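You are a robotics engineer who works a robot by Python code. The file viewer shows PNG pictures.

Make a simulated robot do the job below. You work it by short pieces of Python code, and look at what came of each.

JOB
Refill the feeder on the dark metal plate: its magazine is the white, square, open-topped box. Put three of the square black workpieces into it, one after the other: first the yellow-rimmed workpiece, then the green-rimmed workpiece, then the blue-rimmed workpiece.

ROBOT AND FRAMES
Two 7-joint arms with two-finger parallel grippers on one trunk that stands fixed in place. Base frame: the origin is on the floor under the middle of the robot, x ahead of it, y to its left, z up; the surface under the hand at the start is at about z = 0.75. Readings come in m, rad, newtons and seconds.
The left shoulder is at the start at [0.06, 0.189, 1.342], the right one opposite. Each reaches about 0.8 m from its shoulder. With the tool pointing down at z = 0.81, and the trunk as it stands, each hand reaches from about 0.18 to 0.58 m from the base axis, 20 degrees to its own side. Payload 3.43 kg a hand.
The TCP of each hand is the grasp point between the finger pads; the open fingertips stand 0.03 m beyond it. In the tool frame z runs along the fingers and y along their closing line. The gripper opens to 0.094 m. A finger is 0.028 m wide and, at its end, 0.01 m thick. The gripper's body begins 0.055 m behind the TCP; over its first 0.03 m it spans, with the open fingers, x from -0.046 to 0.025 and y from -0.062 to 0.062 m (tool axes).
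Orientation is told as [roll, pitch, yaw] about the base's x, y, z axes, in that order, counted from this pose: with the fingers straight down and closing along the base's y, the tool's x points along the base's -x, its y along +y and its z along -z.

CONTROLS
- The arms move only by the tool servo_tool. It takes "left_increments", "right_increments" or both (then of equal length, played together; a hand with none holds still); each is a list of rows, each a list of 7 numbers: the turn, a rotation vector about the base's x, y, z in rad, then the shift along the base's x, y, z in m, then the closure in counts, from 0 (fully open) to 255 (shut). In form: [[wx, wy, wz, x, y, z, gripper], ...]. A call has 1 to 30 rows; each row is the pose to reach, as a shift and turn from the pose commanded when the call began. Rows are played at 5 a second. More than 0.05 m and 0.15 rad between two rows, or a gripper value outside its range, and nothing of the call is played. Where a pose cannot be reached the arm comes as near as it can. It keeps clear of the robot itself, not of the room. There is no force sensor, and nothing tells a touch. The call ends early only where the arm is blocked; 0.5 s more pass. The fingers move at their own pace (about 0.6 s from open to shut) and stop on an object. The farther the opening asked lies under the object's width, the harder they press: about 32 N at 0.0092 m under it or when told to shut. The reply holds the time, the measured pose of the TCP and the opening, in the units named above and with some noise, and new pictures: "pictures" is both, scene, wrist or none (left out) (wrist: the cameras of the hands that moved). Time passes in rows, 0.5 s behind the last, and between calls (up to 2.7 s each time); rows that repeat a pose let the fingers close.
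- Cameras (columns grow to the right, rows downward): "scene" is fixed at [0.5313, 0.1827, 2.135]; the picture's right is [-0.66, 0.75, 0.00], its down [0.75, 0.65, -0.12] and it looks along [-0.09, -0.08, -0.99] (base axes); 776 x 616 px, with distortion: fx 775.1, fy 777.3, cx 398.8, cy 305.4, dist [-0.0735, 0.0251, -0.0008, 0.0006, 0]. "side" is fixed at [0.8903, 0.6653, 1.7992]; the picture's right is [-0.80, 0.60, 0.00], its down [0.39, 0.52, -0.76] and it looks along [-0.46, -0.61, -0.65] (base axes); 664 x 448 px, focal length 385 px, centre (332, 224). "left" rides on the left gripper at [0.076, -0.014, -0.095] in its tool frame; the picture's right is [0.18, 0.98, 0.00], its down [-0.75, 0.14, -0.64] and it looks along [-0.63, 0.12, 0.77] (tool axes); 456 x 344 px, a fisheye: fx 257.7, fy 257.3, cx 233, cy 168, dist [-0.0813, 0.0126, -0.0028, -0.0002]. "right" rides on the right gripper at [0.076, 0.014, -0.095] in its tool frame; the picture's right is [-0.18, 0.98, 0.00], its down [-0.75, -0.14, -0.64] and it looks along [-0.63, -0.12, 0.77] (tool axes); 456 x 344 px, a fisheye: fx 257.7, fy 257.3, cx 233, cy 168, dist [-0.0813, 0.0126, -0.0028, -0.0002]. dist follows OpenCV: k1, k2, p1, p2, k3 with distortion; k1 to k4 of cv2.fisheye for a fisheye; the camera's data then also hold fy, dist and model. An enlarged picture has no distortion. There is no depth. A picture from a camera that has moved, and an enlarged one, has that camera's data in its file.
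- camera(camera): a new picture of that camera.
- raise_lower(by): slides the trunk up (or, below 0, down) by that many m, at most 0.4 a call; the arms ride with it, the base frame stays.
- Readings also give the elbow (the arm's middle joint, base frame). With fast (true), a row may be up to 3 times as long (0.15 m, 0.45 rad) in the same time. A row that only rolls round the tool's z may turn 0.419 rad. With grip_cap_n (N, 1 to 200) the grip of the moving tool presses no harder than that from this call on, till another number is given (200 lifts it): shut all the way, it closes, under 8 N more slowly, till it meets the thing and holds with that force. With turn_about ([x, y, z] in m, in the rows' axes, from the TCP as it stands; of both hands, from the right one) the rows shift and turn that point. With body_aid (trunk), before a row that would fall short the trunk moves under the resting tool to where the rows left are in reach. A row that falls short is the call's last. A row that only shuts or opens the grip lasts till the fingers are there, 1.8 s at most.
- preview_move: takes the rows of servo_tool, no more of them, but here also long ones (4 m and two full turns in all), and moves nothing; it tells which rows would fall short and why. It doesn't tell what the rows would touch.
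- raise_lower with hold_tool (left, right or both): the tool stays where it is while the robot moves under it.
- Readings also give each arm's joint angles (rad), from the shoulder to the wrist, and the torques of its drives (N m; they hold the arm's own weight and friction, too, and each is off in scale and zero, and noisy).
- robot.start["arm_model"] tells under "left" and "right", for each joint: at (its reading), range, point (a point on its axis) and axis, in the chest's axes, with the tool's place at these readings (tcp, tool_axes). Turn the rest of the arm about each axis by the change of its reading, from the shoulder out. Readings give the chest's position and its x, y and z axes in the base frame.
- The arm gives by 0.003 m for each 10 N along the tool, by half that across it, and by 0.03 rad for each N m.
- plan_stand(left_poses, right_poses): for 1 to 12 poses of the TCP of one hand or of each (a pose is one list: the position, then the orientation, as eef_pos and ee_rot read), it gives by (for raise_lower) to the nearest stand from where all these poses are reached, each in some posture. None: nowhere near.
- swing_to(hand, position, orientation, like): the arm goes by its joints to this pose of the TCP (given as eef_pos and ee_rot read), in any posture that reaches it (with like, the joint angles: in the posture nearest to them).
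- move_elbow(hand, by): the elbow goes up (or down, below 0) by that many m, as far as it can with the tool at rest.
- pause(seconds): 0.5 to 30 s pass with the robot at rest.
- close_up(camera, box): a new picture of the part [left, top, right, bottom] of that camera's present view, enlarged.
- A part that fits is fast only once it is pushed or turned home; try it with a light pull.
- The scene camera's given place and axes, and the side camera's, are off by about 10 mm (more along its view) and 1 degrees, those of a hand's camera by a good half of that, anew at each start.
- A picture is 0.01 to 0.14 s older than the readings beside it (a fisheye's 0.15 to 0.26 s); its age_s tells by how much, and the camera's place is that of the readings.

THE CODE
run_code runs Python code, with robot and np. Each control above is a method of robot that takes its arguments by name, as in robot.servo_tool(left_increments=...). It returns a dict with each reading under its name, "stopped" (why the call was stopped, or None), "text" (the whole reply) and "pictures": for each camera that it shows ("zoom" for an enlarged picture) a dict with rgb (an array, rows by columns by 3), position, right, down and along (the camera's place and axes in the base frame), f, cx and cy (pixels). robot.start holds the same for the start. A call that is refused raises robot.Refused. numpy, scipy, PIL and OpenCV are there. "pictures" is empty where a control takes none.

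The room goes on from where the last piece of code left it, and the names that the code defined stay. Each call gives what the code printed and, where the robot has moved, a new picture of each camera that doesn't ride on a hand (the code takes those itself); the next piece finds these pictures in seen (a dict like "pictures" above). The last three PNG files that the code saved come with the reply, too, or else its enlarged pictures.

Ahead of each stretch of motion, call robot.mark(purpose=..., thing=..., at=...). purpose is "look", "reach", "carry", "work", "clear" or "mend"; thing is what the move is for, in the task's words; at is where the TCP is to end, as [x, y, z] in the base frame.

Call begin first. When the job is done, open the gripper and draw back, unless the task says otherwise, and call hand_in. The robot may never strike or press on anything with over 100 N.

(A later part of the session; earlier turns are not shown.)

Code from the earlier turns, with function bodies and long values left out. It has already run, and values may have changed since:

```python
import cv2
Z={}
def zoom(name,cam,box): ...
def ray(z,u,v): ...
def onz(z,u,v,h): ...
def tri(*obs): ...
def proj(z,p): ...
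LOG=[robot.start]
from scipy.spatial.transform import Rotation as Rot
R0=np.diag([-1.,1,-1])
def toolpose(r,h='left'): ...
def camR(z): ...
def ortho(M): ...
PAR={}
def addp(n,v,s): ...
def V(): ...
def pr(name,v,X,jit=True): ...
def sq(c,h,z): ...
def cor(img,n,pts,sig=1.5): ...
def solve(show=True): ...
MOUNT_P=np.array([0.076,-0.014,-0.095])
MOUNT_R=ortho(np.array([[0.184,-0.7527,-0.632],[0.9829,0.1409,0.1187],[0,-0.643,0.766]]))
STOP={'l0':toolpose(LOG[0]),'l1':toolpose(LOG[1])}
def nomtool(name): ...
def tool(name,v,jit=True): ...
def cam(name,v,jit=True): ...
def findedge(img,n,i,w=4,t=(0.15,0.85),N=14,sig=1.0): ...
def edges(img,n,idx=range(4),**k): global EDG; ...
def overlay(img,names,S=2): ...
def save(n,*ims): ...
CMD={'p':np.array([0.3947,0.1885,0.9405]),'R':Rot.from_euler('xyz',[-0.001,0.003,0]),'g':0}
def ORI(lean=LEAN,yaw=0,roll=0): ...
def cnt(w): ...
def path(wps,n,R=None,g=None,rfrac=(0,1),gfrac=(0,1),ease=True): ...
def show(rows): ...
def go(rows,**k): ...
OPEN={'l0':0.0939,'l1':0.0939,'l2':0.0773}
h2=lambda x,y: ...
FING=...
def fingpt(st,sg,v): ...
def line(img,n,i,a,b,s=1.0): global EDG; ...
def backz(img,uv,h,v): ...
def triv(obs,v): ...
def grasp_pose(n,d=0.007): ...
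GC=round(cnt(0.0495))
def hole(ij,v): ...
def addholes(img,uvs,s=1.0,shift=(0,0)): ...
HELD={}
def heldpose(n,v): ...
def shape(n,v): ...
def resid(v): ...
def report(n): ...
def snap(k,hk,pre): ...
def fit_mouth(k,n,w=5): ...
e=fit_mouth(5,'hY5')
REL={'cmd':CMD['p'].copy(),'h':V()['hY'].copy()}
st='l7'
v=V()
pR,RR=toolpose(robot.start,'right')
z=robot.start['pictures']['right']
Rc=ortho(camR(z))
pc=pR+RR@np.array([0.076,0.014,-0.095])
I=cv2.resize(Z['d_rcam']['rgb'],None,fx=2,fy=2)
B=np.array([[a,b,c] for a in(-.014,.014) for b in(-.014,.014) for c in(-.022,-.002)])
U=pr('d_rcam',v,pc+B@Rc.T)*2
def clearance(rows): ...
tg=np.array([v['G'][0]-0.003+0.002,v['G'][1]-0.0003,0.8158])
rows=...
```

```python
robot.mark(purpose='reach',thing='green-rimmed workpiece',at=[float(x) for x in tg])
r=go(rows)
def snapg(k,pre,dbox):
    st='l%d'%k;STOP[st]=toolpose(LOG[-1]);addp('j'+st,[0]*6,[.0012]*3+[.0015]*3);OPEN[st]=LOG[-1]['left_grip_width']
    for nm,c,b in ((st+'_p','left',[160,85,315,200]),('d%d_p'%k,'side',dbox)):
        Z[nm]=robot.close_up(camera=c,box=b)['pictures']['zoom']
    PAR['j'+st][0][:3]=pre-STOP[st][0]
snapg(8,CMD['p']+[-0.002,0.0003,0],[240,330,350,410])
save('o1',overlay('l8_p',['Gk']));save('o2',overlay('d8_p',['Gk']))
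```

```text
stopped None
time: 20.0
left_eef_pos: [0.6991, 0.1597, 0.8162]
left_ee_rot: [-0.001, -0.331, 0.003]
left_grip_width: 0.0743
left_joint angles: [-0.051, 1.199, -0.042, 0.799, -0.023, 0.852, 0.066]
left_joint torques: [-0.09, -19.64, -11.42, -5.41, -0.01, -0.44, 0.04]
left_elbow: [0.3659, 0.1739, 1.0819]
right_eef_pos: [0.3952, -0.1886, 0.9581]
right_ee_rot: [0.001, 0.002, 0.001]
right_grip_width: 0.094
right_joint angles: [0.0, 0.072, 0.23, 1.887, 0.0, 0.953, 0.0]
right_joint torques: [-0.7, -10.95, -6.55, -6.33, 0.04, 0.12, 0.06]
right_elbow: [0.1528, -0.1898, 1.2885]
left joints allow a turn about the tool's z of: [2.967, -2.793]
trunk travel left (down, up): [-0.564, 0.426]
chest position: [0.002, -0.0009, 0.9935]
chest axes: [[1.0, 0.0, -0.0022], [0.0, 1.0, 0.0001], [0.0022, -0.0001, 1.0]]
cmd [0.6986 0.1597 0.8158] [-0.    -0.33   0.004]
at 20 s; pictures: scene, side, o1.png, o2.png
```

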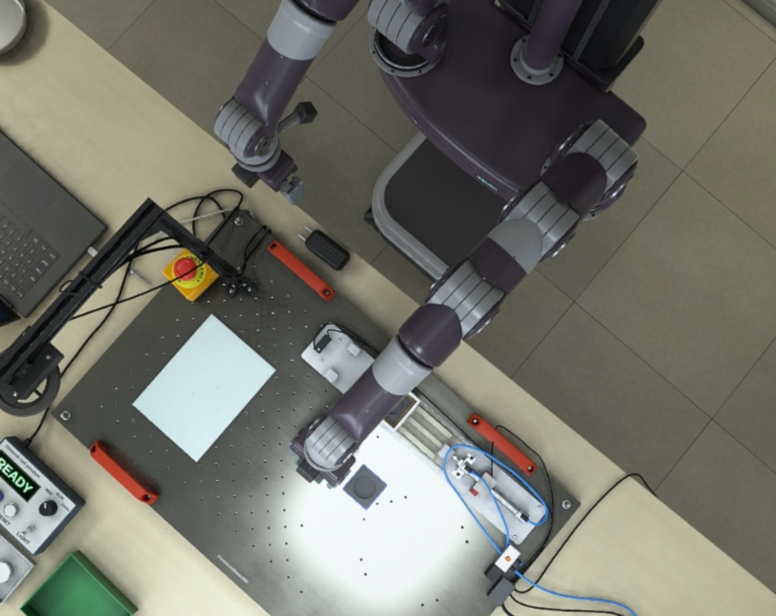

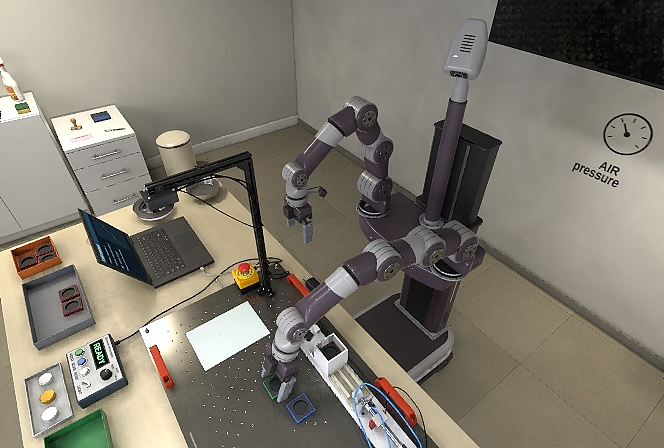

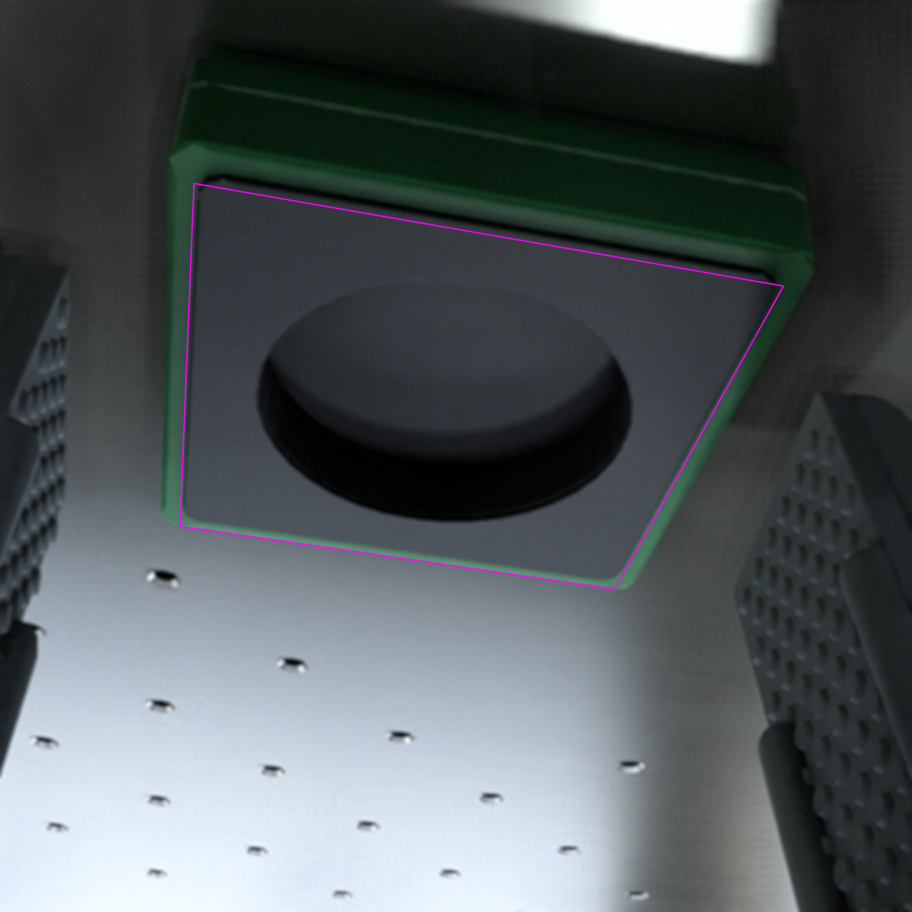

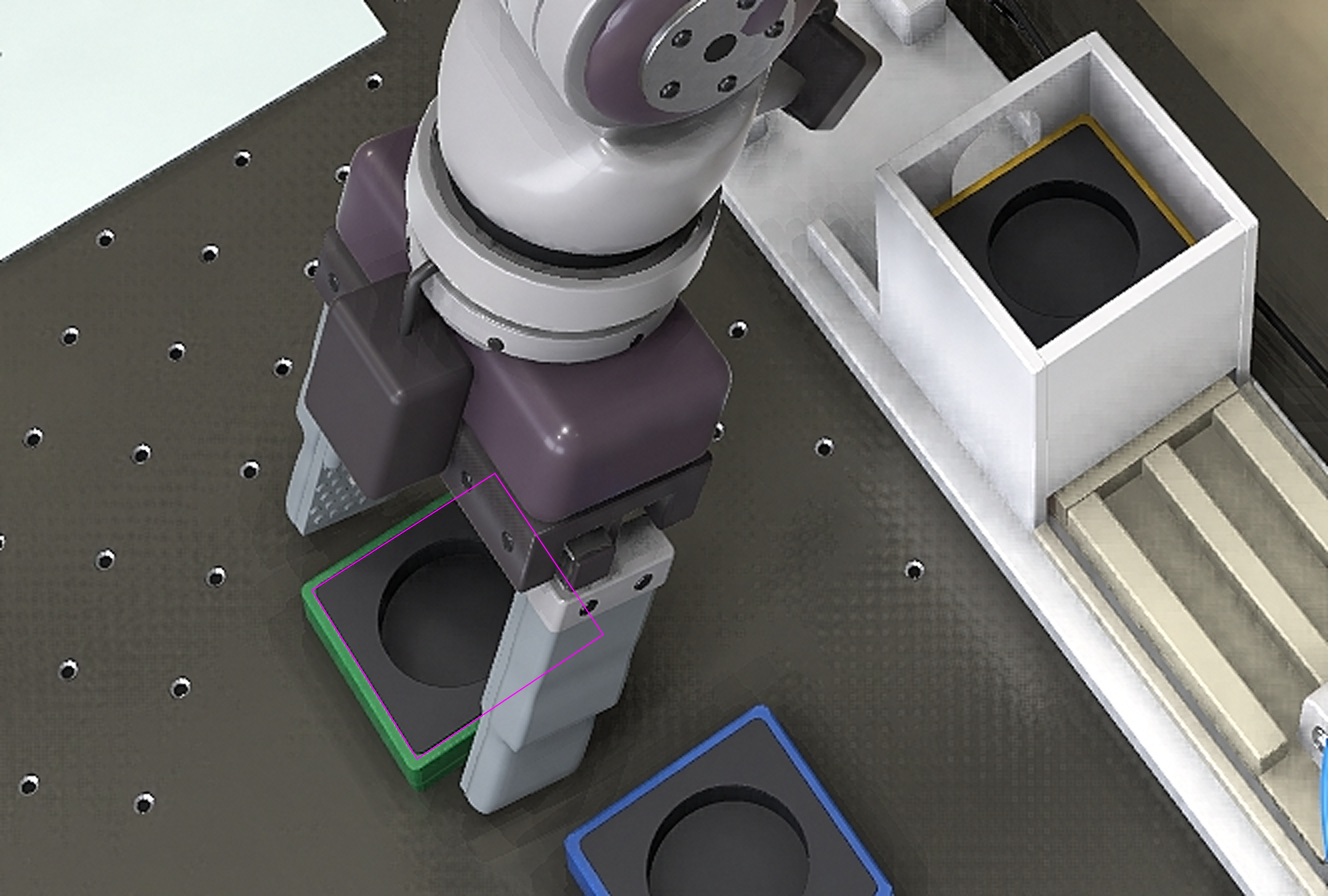

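```python
cor('l8_p','Gk',[h2(197,172),h2(783,274),h2(617,581),h2(183,517)],3)
FING.append(('d8_p','l8',(-1,-1),h2(305,535),1.5))
solve(False);edges('l8_p','Gk',w=4,sig=1);solve(False)
v=V();t=tool('l8',v)[0];dep=v['psz'][2]-fingpt('l8',(1,1),v)[2]
print('tool',t,'actual-cmd',t-CMD['p'],'piece-tool',v['G'][:2]-t[:2],'depth',dep)
dz=0.0 if 0.0064<dep<0.0085 else dep-0.0072
if abs(dz)<0.003:
    r=go([[0,0,0,0,0,float(dz),round(cnt(0.060))],[0,0,0,0,0,float(dz),GC]])
    snapg(9,t+[0,0,dz],[240,330,350,410])
    addp('hG',[v['G'][0]-t[0],0,v['psz'][2]-t[2]-dz,0,0,0],[.003,.001,.003,.01,.01,.01]);HELD['hG9']=('l9','hG')
    edges('l9_p','hG9k',w=6,sig=1);solve(False);print(V()['hG'],V()['hY'])
    save('o1',overlay('l9_p',['hG9k']))
```

```text
rms 0.5654435624672459
rms 0.5692350156305975
tool [0.6974 0.1599 0.8163] actual-cmd [-0.0012  0.0002  0.0005] piece-tool [0.0025 0.    ] depth 0.0060712722346895065
stopped None
time: 20.7
left_eef_pos: [0.6992, 0.1602, 0.8169]
left_ee_rot: [-0.001, -0.331, 0.003]
left_grip_width: 0.0548
left_joint angles: [-0.051, 1.199, -0.04, 0.801, -0.023, 0.85, 0.068]
left_joint torques: [0.09, -19.26, -11.47, -5.39, 0.03, -0.37, 0.02]
left_elbow: [0.3648, 0.1752, 1.0815]
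right_eef_pos: [0.3952, -0.1887, 0.958]
right_ee_rot: [0.001, 0.002, 0.001]
right_grip_width: 0.094
right_joint angles: [0.0, 0.072, 0.23, 1.885, 0.0, 0.953, 0.0]
right_joint torques: [-0.65, -11.16, -6.75, -6.35, 0.02, 0.13, 0.0]
right_elbow: [0.1528, -0.1898, 1.2885]
left joints allow a turn about the tool's z of: [2.967, -2.793]
trunk travel left (down, up): [-0.564, 0.426]
chest position: [0.002, -0.0009, 0.9935]
chest axes: [[1.0, 0.0, -0.0021], [0.0, 1.0, 0.0001], [0.0021, -0.0001, 1.0]]
cmd [0.6986 0.1597 0.8147] [-0.    -0.33   0.004]
rms 0.5796889761233235
[ 0.0027  0.     -0.0252  0.0014  0.0013 -0.0009] [ 0.0044 -0.0001 -0.0236  0.0022 -0.0008 -0.0004]
at 21 s; pictures: scene, side, o1.png
```

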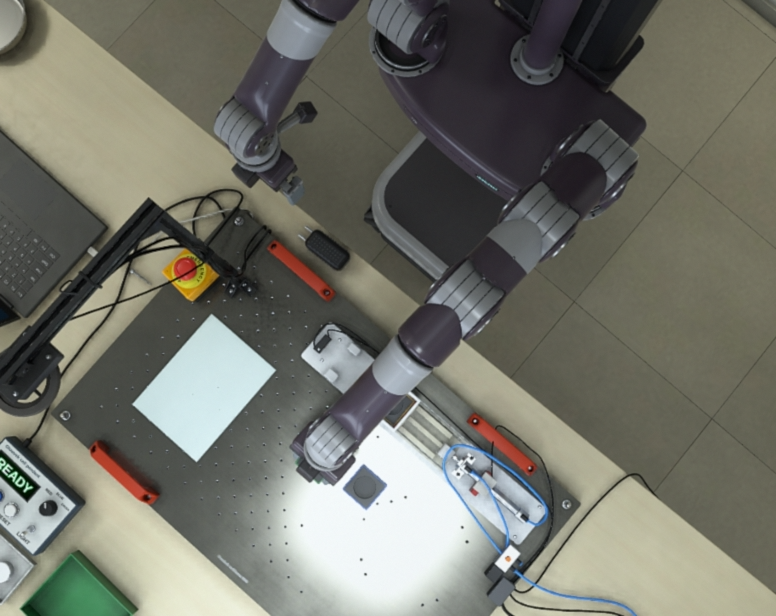

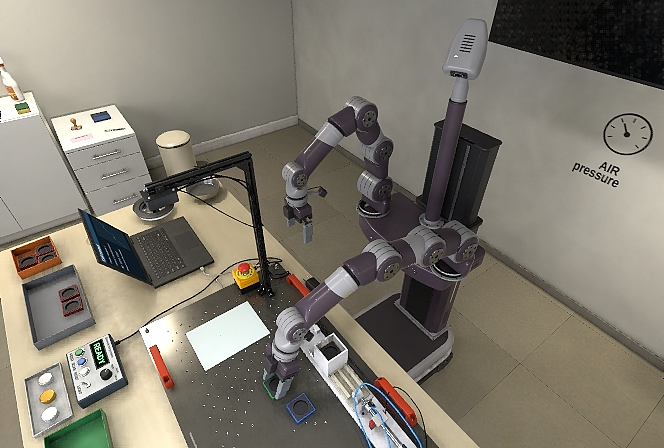

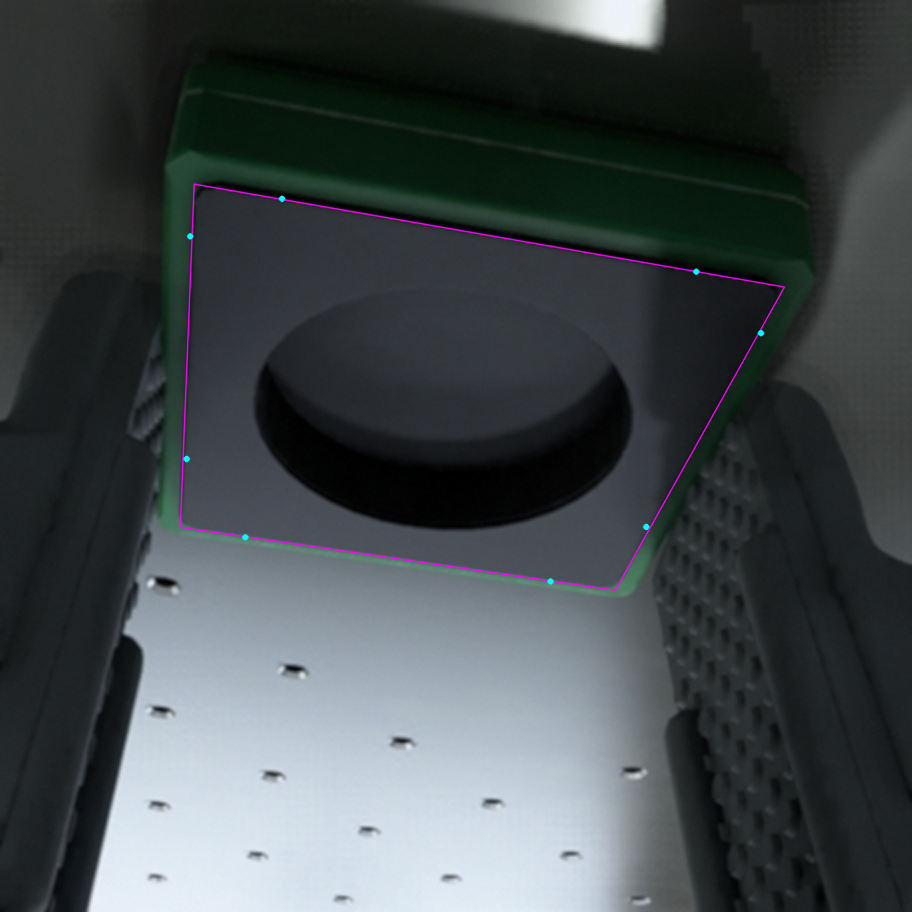

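```python
v=V();h=v['hG'];dh=v['hY'][:3]-h[:3]
rel=np.array([REL['cmd'][0]+dh[0],REL['cmd'][1]+dh[1],0.8952]);hover=np.array([rel[0],rel[1],0.8996+dh[2]+0.002]);print(hover)
robot.mark(purpose='carry',thing='green-rimmed workpiece',at=[float(x) for x in rel])
rows=path([[0.693,0.160,0.84],[0.662,0.167,0.886],[0.612,0.178,0.914],[0.562,0.188,0.917],hover],13)
show(rows);clearance(rows)
if 'every row' in robot.preview_move(left_increments=rows)['text']:
    r=go(rows)
    n=snap(10,'hG',CMD['p']+[-0.0013,0.0001,0.001])
    save('o1',overlay('l10_m',[n+'k','mi']));save('o2',overlay('s10_m',[n+'k','mi']))
```

```text
[0.5395 0.191  0.9032]
[0.6981 0.1597 0.8184] [0. 0. 0.] 121.0
[0.6962 0.1598 0.8286] [0. 0. 0.] 121.0
[0.6919 0.1601 0.8432] [0. 0. 0.] 121.0
[0.6828 0.1619 0.861 ] [0. 0. 0.] 121.0
[0.6687 0.1654 0.8794] [0. 0. 0.] 121.0
[0.6512 0.1694 0.895 ] [0. 0. 0.] 121.0
[0.6293 0.1743 0.9088] [0. 0. 0.] 121.0
[0.6066 0.1791 0.9146] [0. 0. 0.] 121.0
[0.584  0.1839 0.9163] [0. 0. 0.] 121.0
[0.5646 0.1876 0.917 ] [0. 0. 0.] 121.0
[0.5509 0.1896 0.9128] [0. 0. 0.] 121.0
[0.5425 0.1907 0.9059] [0. 0. 0.] 121.0
[0.5395 0.191  0.9032] [0. 0. 0.] 121.0
max step 0.026315835176875073
every row is in reach
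clearance cam/finger/body (mm)
 [[ 12.  20.  33.  50.  69.  85.  98. 105. 112. 120. 123. 122. 121.]
 [ 93.  92.  90.  88.  80.  69.  52.  34.  22.  22.  18.  11.   8.]
 [ 77.  80.  79.  79.  80.  84.  92.  96.  98.  99.  95.  88.  86.]]
stopped None
time: 23.7
left_eef_pos: [0.5384, 0.1908, 0.9045]
left_ee_rot: [-0.001, -0.336, 0.004]
left_grip_width: 0.0496
left_joint angles: [0.005, 0.403, 0.204, 1.674, 0.003, 0.522, -0.005]
left_joint torques: [0.15, -11.95, -9.88, -5.08, 0.11, -0.35, 0.0]
left_elbow: [0.2404, 0.1873, 1.248]
right_eef_pos: [0.3952, -0.1885, 0.9581]
right_ee_rot: [0.001, 0.002, 0.001]
right_grip_width: 0.094
right_joint angles: [0.0, 0.075, 0.23, 1.883, 0.0, 0.953, 0.0]
right_joint torques: [-0.73, -11.6, -6.67, -6.02, 0.03, 0.06, -0.03]
right_elbow: [0.1549, -0.1884, 1.2943]
left joints allow a turn about the tool's z of: [2.967, -2.967]
trunk travel left (down, up): [-0.564, 0.426]
chest position: [0.001, 0.0005, 0.9943]
chest axes: [[1.0, 0.0, -0.0015], [0.0, 1.0, 0.0], [0.0015, 0.0, 1.0]]
cmd [0.5395 0.191  0.9032] [-0.    -0.33   0.004]
at 24 s; pictures: scene, side, o1.png, o2.png
```

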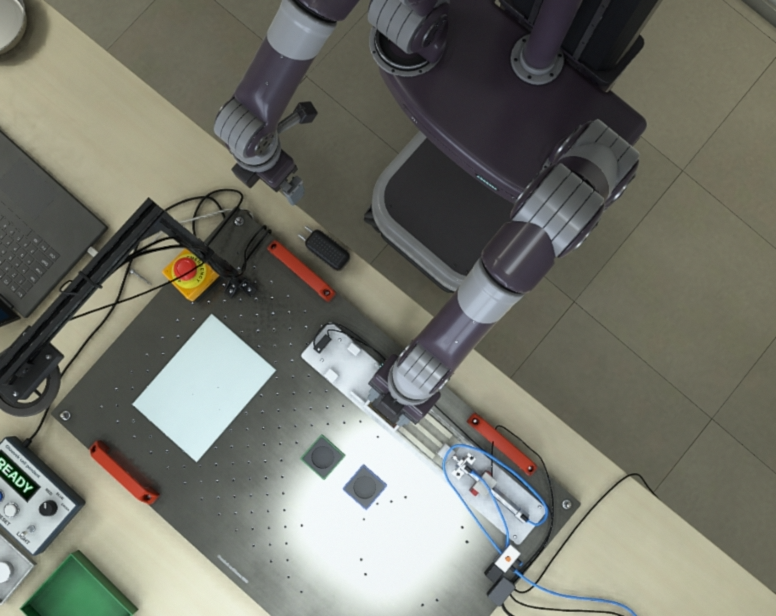

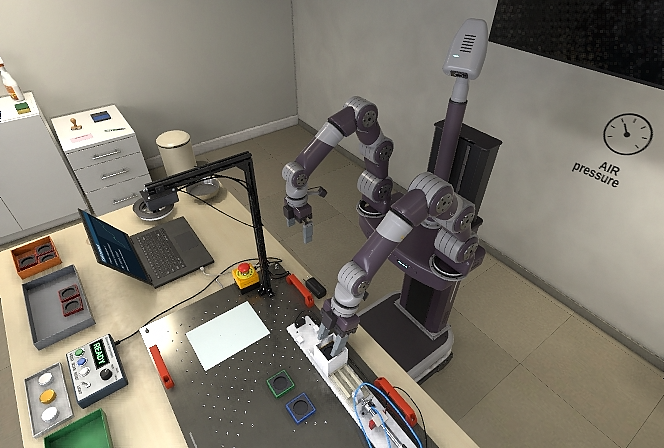

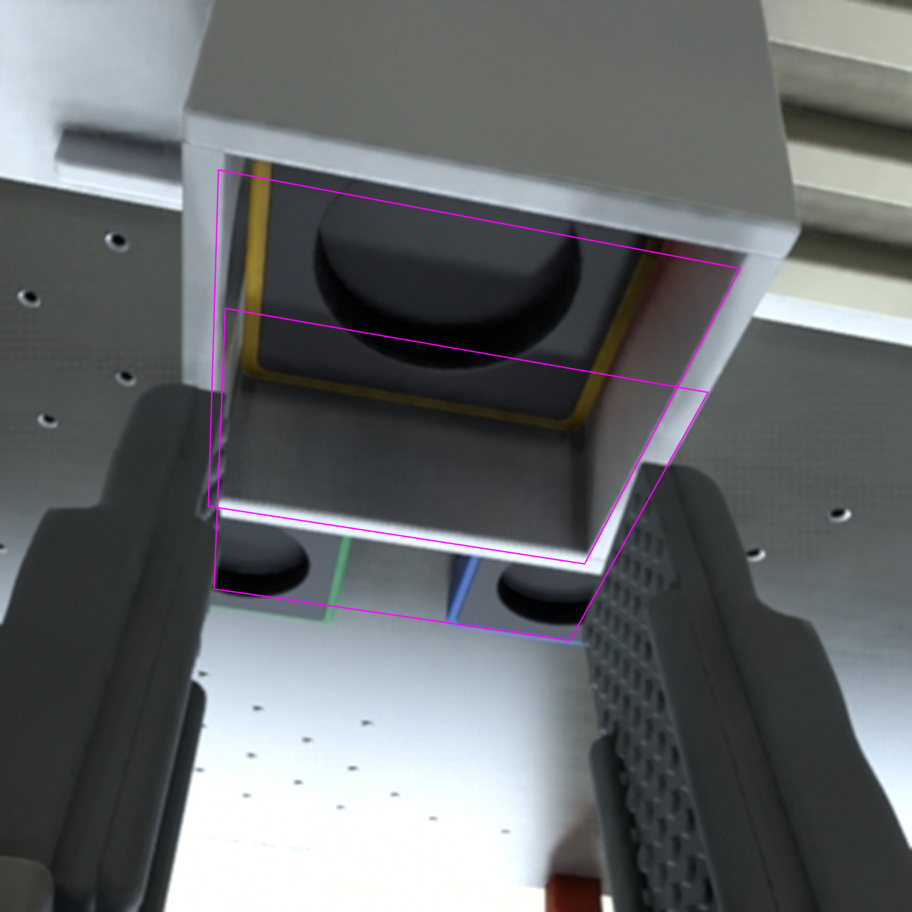

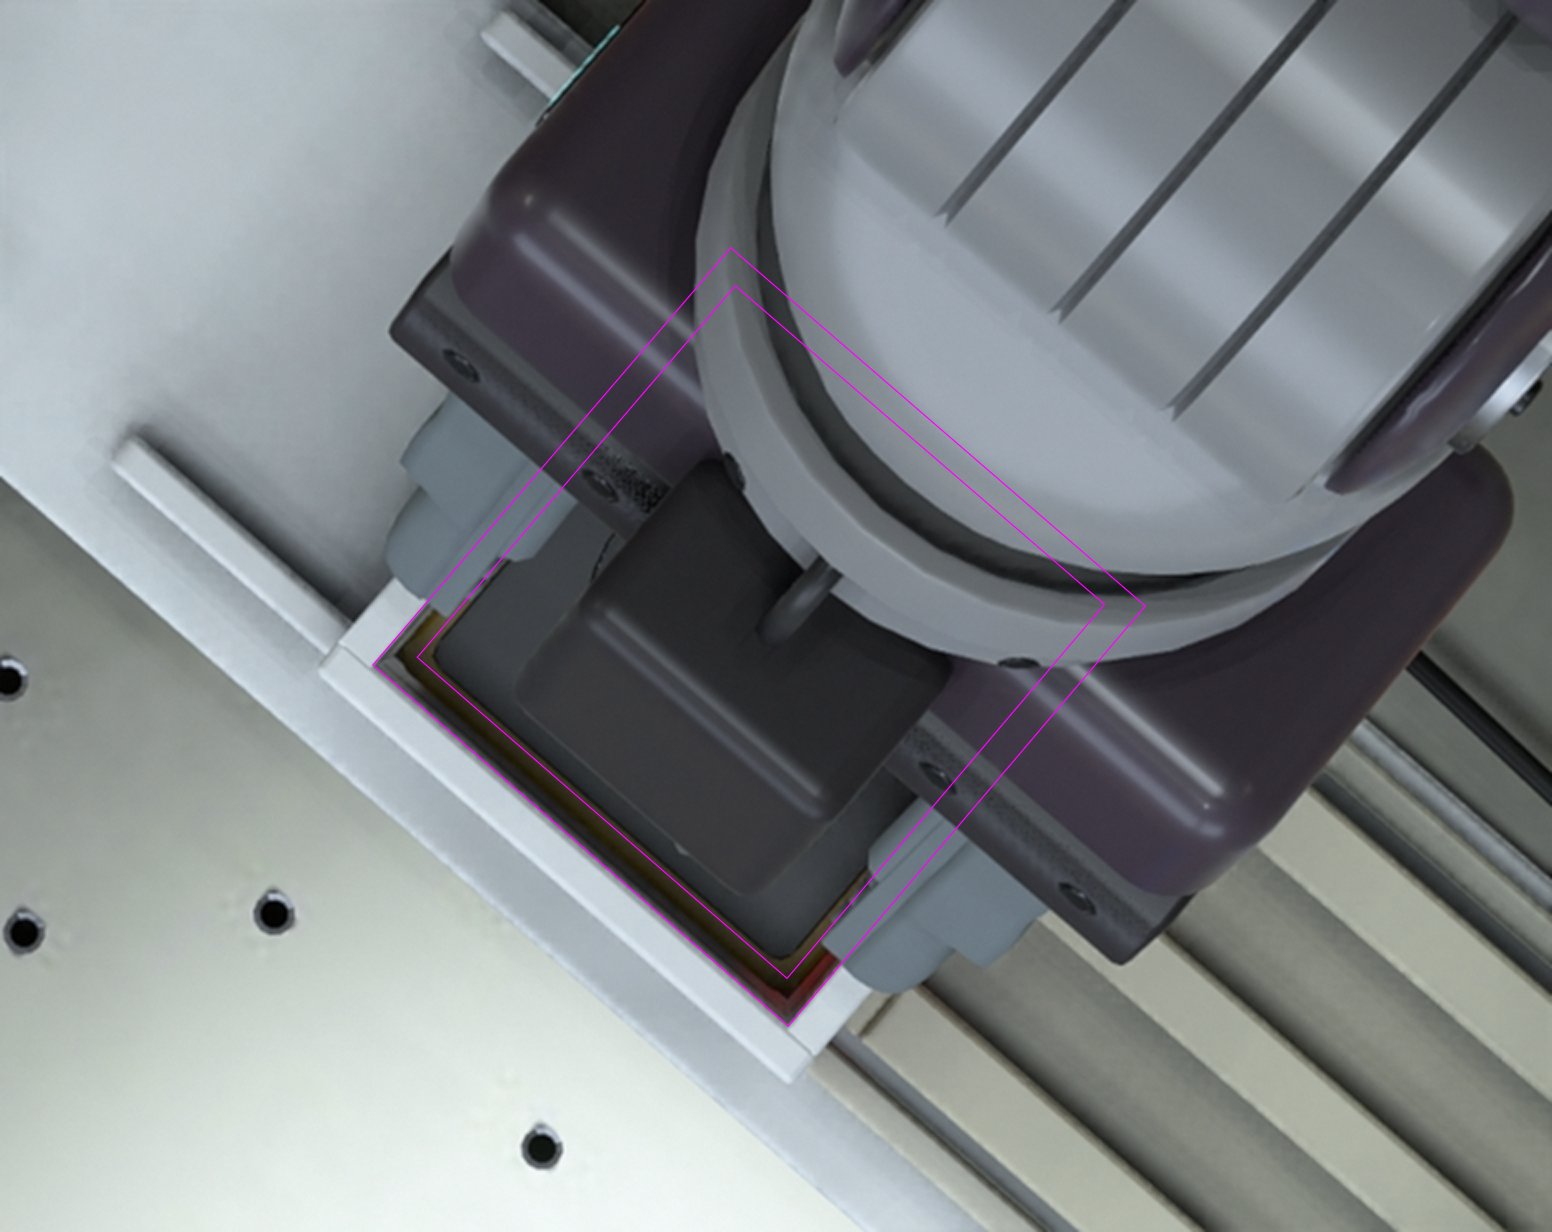

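```python
zoom('s11_g','scene',[285,425,405,520]);zoom('d11_g','side',[250,360,330,425])
addp('G2',[0.689,0.160,0],1)
save('o1',overlay('s11_g',['G2k','Bk']));save('o2',overlay('d11_g',['G2k','Bk']))
```

```text
s11_g 4959.7 735.0 -764.6 (616, 776, 3)
d11_g 2654.0 621.5 -937.4 (448, 664, 3)
at 24 s; pictures: d11_g.png, o1.png, o2.png
```

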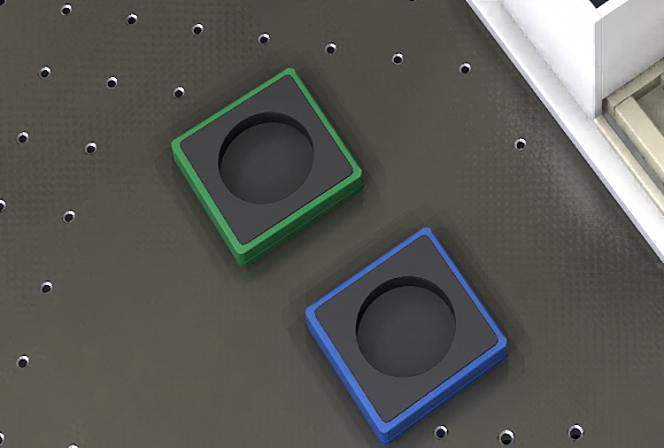

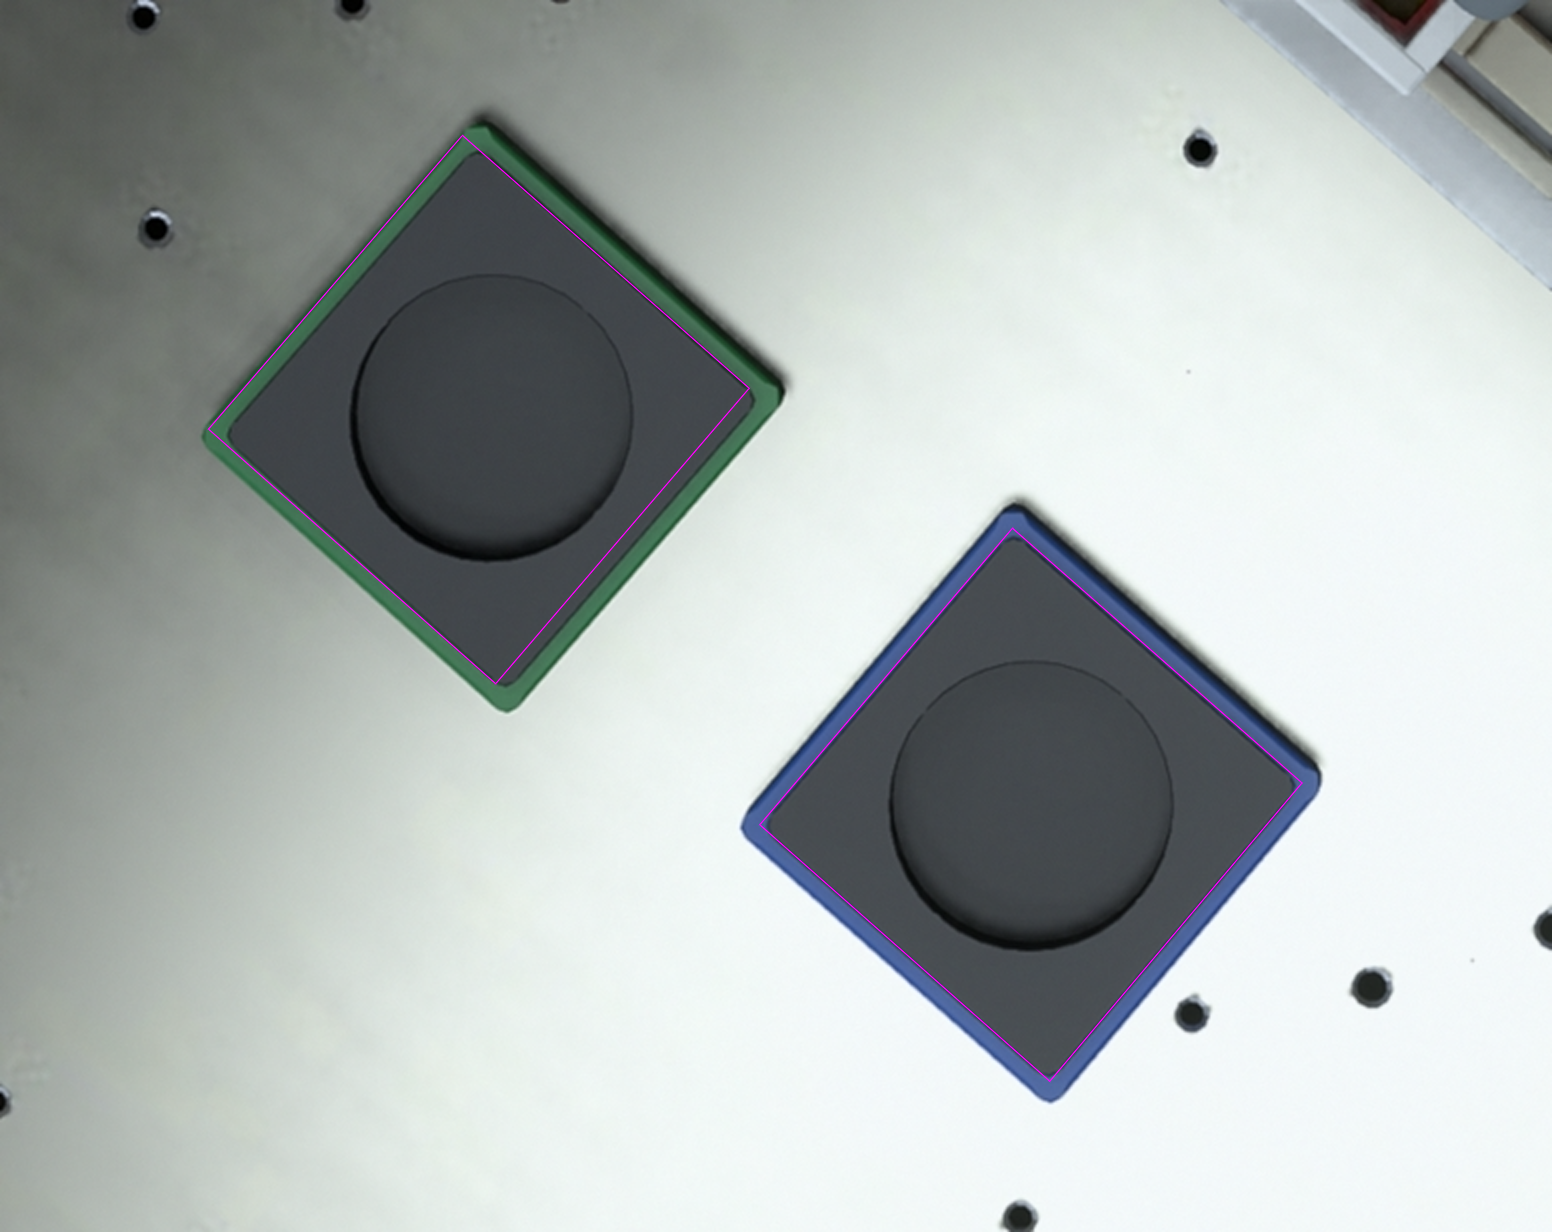

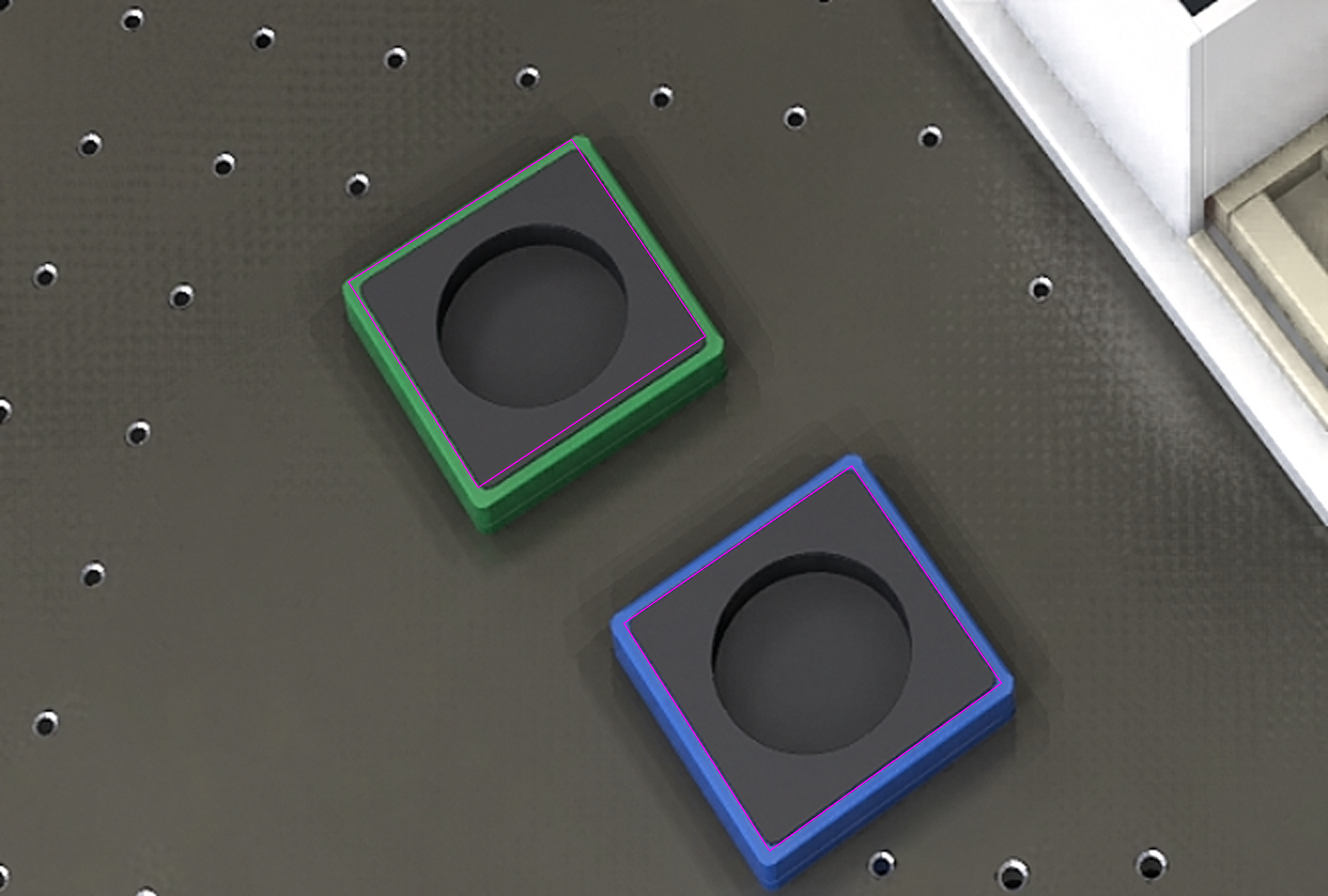

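```python
cor('s11_g','G2k',[h2(477,146),h2(761,401),h2(505,692),h2(222,435)],2)
solve(False);edges('s11_g','G2k',w=4,sig=.5);edges('d11_g','G2k',w=3,sig=.6);solve(False)
v=V();print(v['G2'],v['psz'])
def clearance(rows):
    v=V();m=v['mag'];out=[]
    Bx=np.array([[a,b,c] for a in np.linspace(-.012,.012,5) for b in np.linspace(-.012,.012,5) for c in np.linspace(-.026,0,5)])@MOUNT_R.T+MOUNT_P
    for rw in rows:
        R=(Rot.from_rotvec(rw[:3])*CMD['R']).as_matrix()@R0;p=CMD['p']+rw[3:6];w=0.047*(1-rw[6]/255)
        F=np.array([[a,s*(w+b),c] for a in(-.014,0,.014) for s in(-1,1) for b in(0,.01) for c in np.linspace(-.05,.03,9)])
        G=np.array([[.025,b,c] for b in np.linspace(-.062,.062,9) for c in(-.055,-.085)])
        o=[]
        for X in(Bx,F,G):
            Q=p+X@R.T;d=np.c_[np.maximum(np.abs(Q[:,:2]-m[:2])-0.0335,0),np.maximum(Q[:,2]-m[3],0)];o.append(np.linalg.norm(d,axis=1).min())
        out.append(o)
    print('clearance cam/finger/body (mm)\n',np.round(np.array(out).T*1000))
tg=np.array([v['G2'][0]-0.0044+0.0012,v['G2'][1]-0.0002,v['psz'][2]-0.009+0.032-0.0005]);print(tg)
rows=path([[0.575,0.184,0.908],[0.636,0.169,0.88],[0.677,0.162,0.842],tg],12,g=cnt(0.074),gfrac=(0.0,0.45),R=ORI(yaw=float(v['G2'][2])+0.002))
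show(rows);clearance(rows)
robot.mark(purpose='mend',thing='green-rimmed workpiece',at=[float(x) for x in tg])
if 'every row' in robot.preview_move(left_increments=rows)['text']:
    r=go(rows)
    snapg(12,CMD['p']+[-0.0012,0.0002,0.0005],[240,330,350,410])
    save('o1',overlay('l12_p',['G2k']));save('o2',overlay('d12_p',['G2k']))
```

```text
rms 0.5760394515268416
rms 0.5811456911585748
[ 0.6887  0.162  -0.0077] [0.0277 0.0255 0.7903 0.0127 0.019 ]
[0.6855 0.1618 0.8128]
[0.5433 0.1903 0.9043] [ 0.      0.     -0.0002] 118.0
[0.5536 0.1884 0.9065] [ 0.      0.     -0.0007] 110.0
[0.5689 0.1853 0.9079] [ 0.      0.     -0.0015] 98.0
[0.5874 0.1811 0.9063] [ 0.      0.     -0.0025] 83.0
[0.6079 0.1758 0.8977] [ 0.      0.     -0.0036] 65.0
[0.6284 0.1706 0.8849] [ 0.      0.     -0.0048] 54.0
[0.648  0.1666 0.8719] [ 0.     0.    -0.006] 54.0
[0.666  0.1633 0.8569] [ 0.      0.     -0.0072] 54.0
[0.6771 0.162  0.8417] [ 0.      0.     -0.0082] 54.0
[0.6825 0.1619 0.8274] [ 0.     0.    -0.009] 54.0
[0.685  0.1618 0.8168] [ 0.      0.     -0.0095] 54.0
[0.6855 0.1618 0.8128] [ 0.      0.     -0.0097] 54.0
max step 0.024788520627184694
every row is in reach
clearance cam/finger/body (mm)
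 [[121. 117. 111. 103.  91.  77.  64.  49.  34.  20.   9.   5.]
 [  9.  12.  13.  14.  29.  44.  59.  71.  76.  79.  81.  81.]
 [ 86.  88.  90.  88.  80.  68.  62.  63.  65.  67.  65.  64.]]
stopped None
time: 26.6
left_eef_pos: [0.6848, 0.1609, 0.8139]
left_ee_rot: [0.002, -0.33, -0.005]
left_grip_width: 0.0739
left_joint angles: [-0.049, 1.105, 0.031, 0.902, -0.024, 0.771, 0.061]
left_joint torques: [0.09, -18.99, -11.62, -5.17, 0.08, -0.49, 0.03]
left_elbow: [0.3613, 0.1737, 1.101]
right_eef_pos: [0.3952, -0.1886, 0.9581]
right_ee_rot: [0.001, 0.002, 0.001]
right_grip_width: 0.094
right_joint angles: [0.0, 0.072, 0.23, 1.885, 0.0, 0.953, 0.0]
right_joint torques: [-0.58, -11.13, -6.63, -6.5, 0.04, 0.1, 0.01]
right_elbow: [0.1531, -0.1864, 1.2931]
left joints allow a turn about the tool's z of: [2.967, -2.793]
trunk travel left (down, up): [-0.564, 0.426]
chest position: [0.0027, 0.0, 0.9926]
chest axes: [[1.0, 0.0, -0.0021], [0.0, 1.0, 0.0001], [0.0021, -0.0001, 1.0]]
cmd [0.6855 0.1618 0.8128] [ 0.     -0.33   -0.0057]
at 27 s; pictures: scene, side, o1.png, o2.png
```

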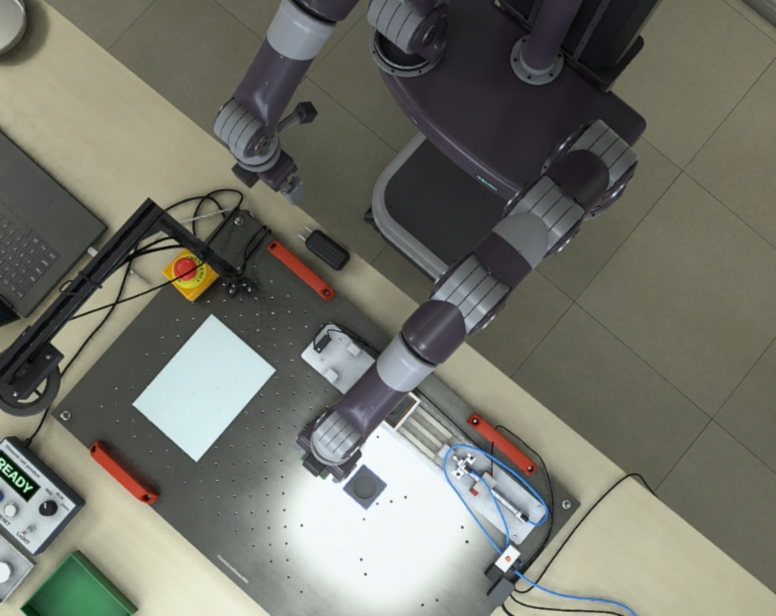

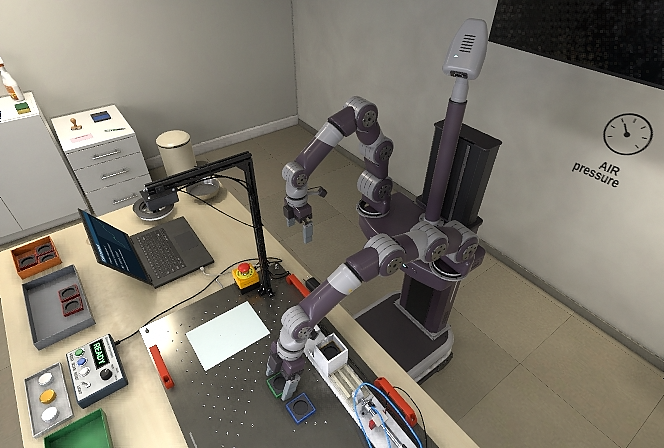

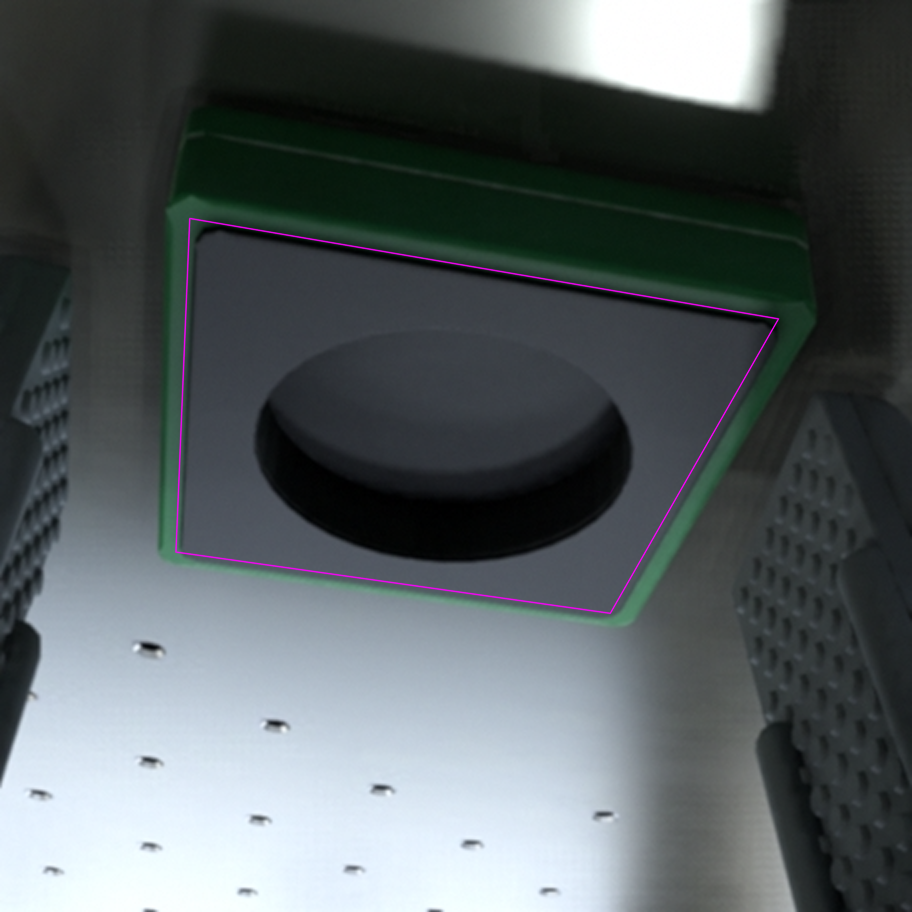

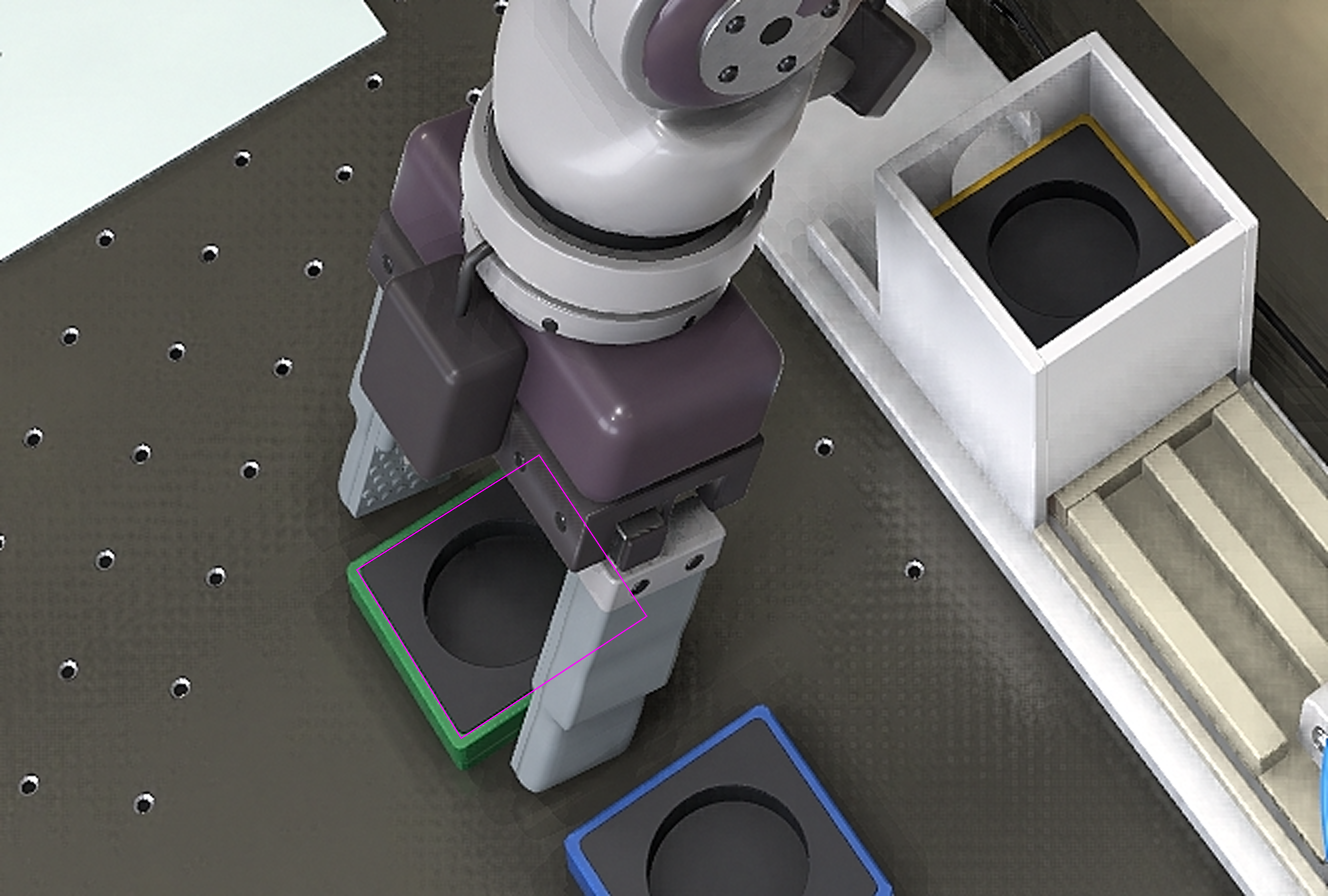

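```python
cor('l12_p','G2k',[h2(196,222),h2(783,322),h2(615,616),h2(180,554)],3)
FING.append(('d12_p','l12',(-1,-1),h2(357,517),1.5))
solve(False);edges('l12_p','G2k',w=4,sig=1);solve(False)
v=V();t=tool('l12',v)[0];dep=v['psz'][2]-fingpt('l12',(1,1),v)[2]
print('tool',t,'actual-cmd',t-CMD['p'],'piece-tool',v['G2'][:2]-t[:2],'depth',dep,'yellow depth',heldpose('hY3',v)[0][2]-fingpt('l3',(1,1),v)[2])
if 0.0084<dep<0.0102:
    r=go([[0,0,0,0,0,0,round(cnt(0.060))],[0,0,0,0,0,0,GC]])
    snapg(13,t,[240,330,350,410])
    addp('hH',[v['G2'][0]-t[0],0,v['psz'][2]-t[2],0,0,0],[.001,.001,.001,.01,.01,.01]);HELD['hH13']=('l13','hH')
    edges('l13_p','hH13k',w=6,sig=1);solve(False);print(V()['hH'],V()['hY'])
    save('o1',overlay('l13_p',['hH13k']))
```

```text
rms 0.5778872804722203
rms 0.5795122485501237
tool [0.6846 0.1614 0.8125] actual-cmd [-0.0009 -0.0004 -0.0004] piece-tool [0.004  0.0005] depth 0.010218468245681844 yellow depth 0.008476562805306953
at 27 s; pictures: none, as the robot has not moved
```

```python
dz=0.0009
r=go([[0,0,0,0,0,dz,round(cnt(0.060))],[0,0,0,0,0,dz,GC]])
snapg(13,t+[0,0,dz],[240,330,350,410])
addp('hH',[v['G2'][0]-t[0],0,v['psz'][2]-t[2]-dz,0,0,0],[.001,.001,.001,.01,.01,.01]);HELD['hH13']=('l13','hH')
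edges('l13_p','hH13k',w=6,sig=1);solve(False);print(V()['hH'],V()['hY'])
save('o1',overlay('l13_p',['hH13k']))
```

```text
stopped None
time: 27.7
left_eef_pos: [0.6849, 0.1613, 0.8146]
left_ee_rot: [-0.004, -0.333, -0.001]
left_grip_width: 0.0553
left_joint angles: [-0.047, 1.098, 0.033, 0.909, -0.016, 0.766, 0.054]
left_joint torques: [0.45, -19.58, -11.55, -5.42, 0.08, -0.49, 0.04]
left_elbow: [0.3596, 0.174, 1.104]
right_eef_pos: [0.3952, -0.1886, 0.9581]
right_ee_rot: [0.001, 0.002, 0.001]
right_grip_width: 0.094
right_joint angles: [0.0, 0.072, 0.23, 1.885, 0.0, 0.953, 0.0]
right_joint torques: [-0.45, -11.11, -6.75, -6.25, 0.06, 0.1, -0.01]
right_elbow: [0.1531, -0.1864, 1.2931]
left joints allow a turn about the tool's z of: [2.967, -2.793]
trunk travel left (down, up): [-0.564, 0.426]
chest position: [0.0027, 0.0, 0.9926]
chest axes: [[1.0, 0.0, -0.0021], [0.0, 1.0, 0.0001], [0.0021, -0.0001, 1.0]]
cmd [0.6855 0.1618 0.8137] [ 0.     -0.33   -0.0057]
rms 0.5865529714681214
[ 0.0049  0.     -0.0228 -0.0025  0.0005 -0.004 ] [ 0.0042 -0.0001 -0.0233  0.0022 -0.0009 -0.0004]
at 28 s; pictures: scene, side, o1.png
```

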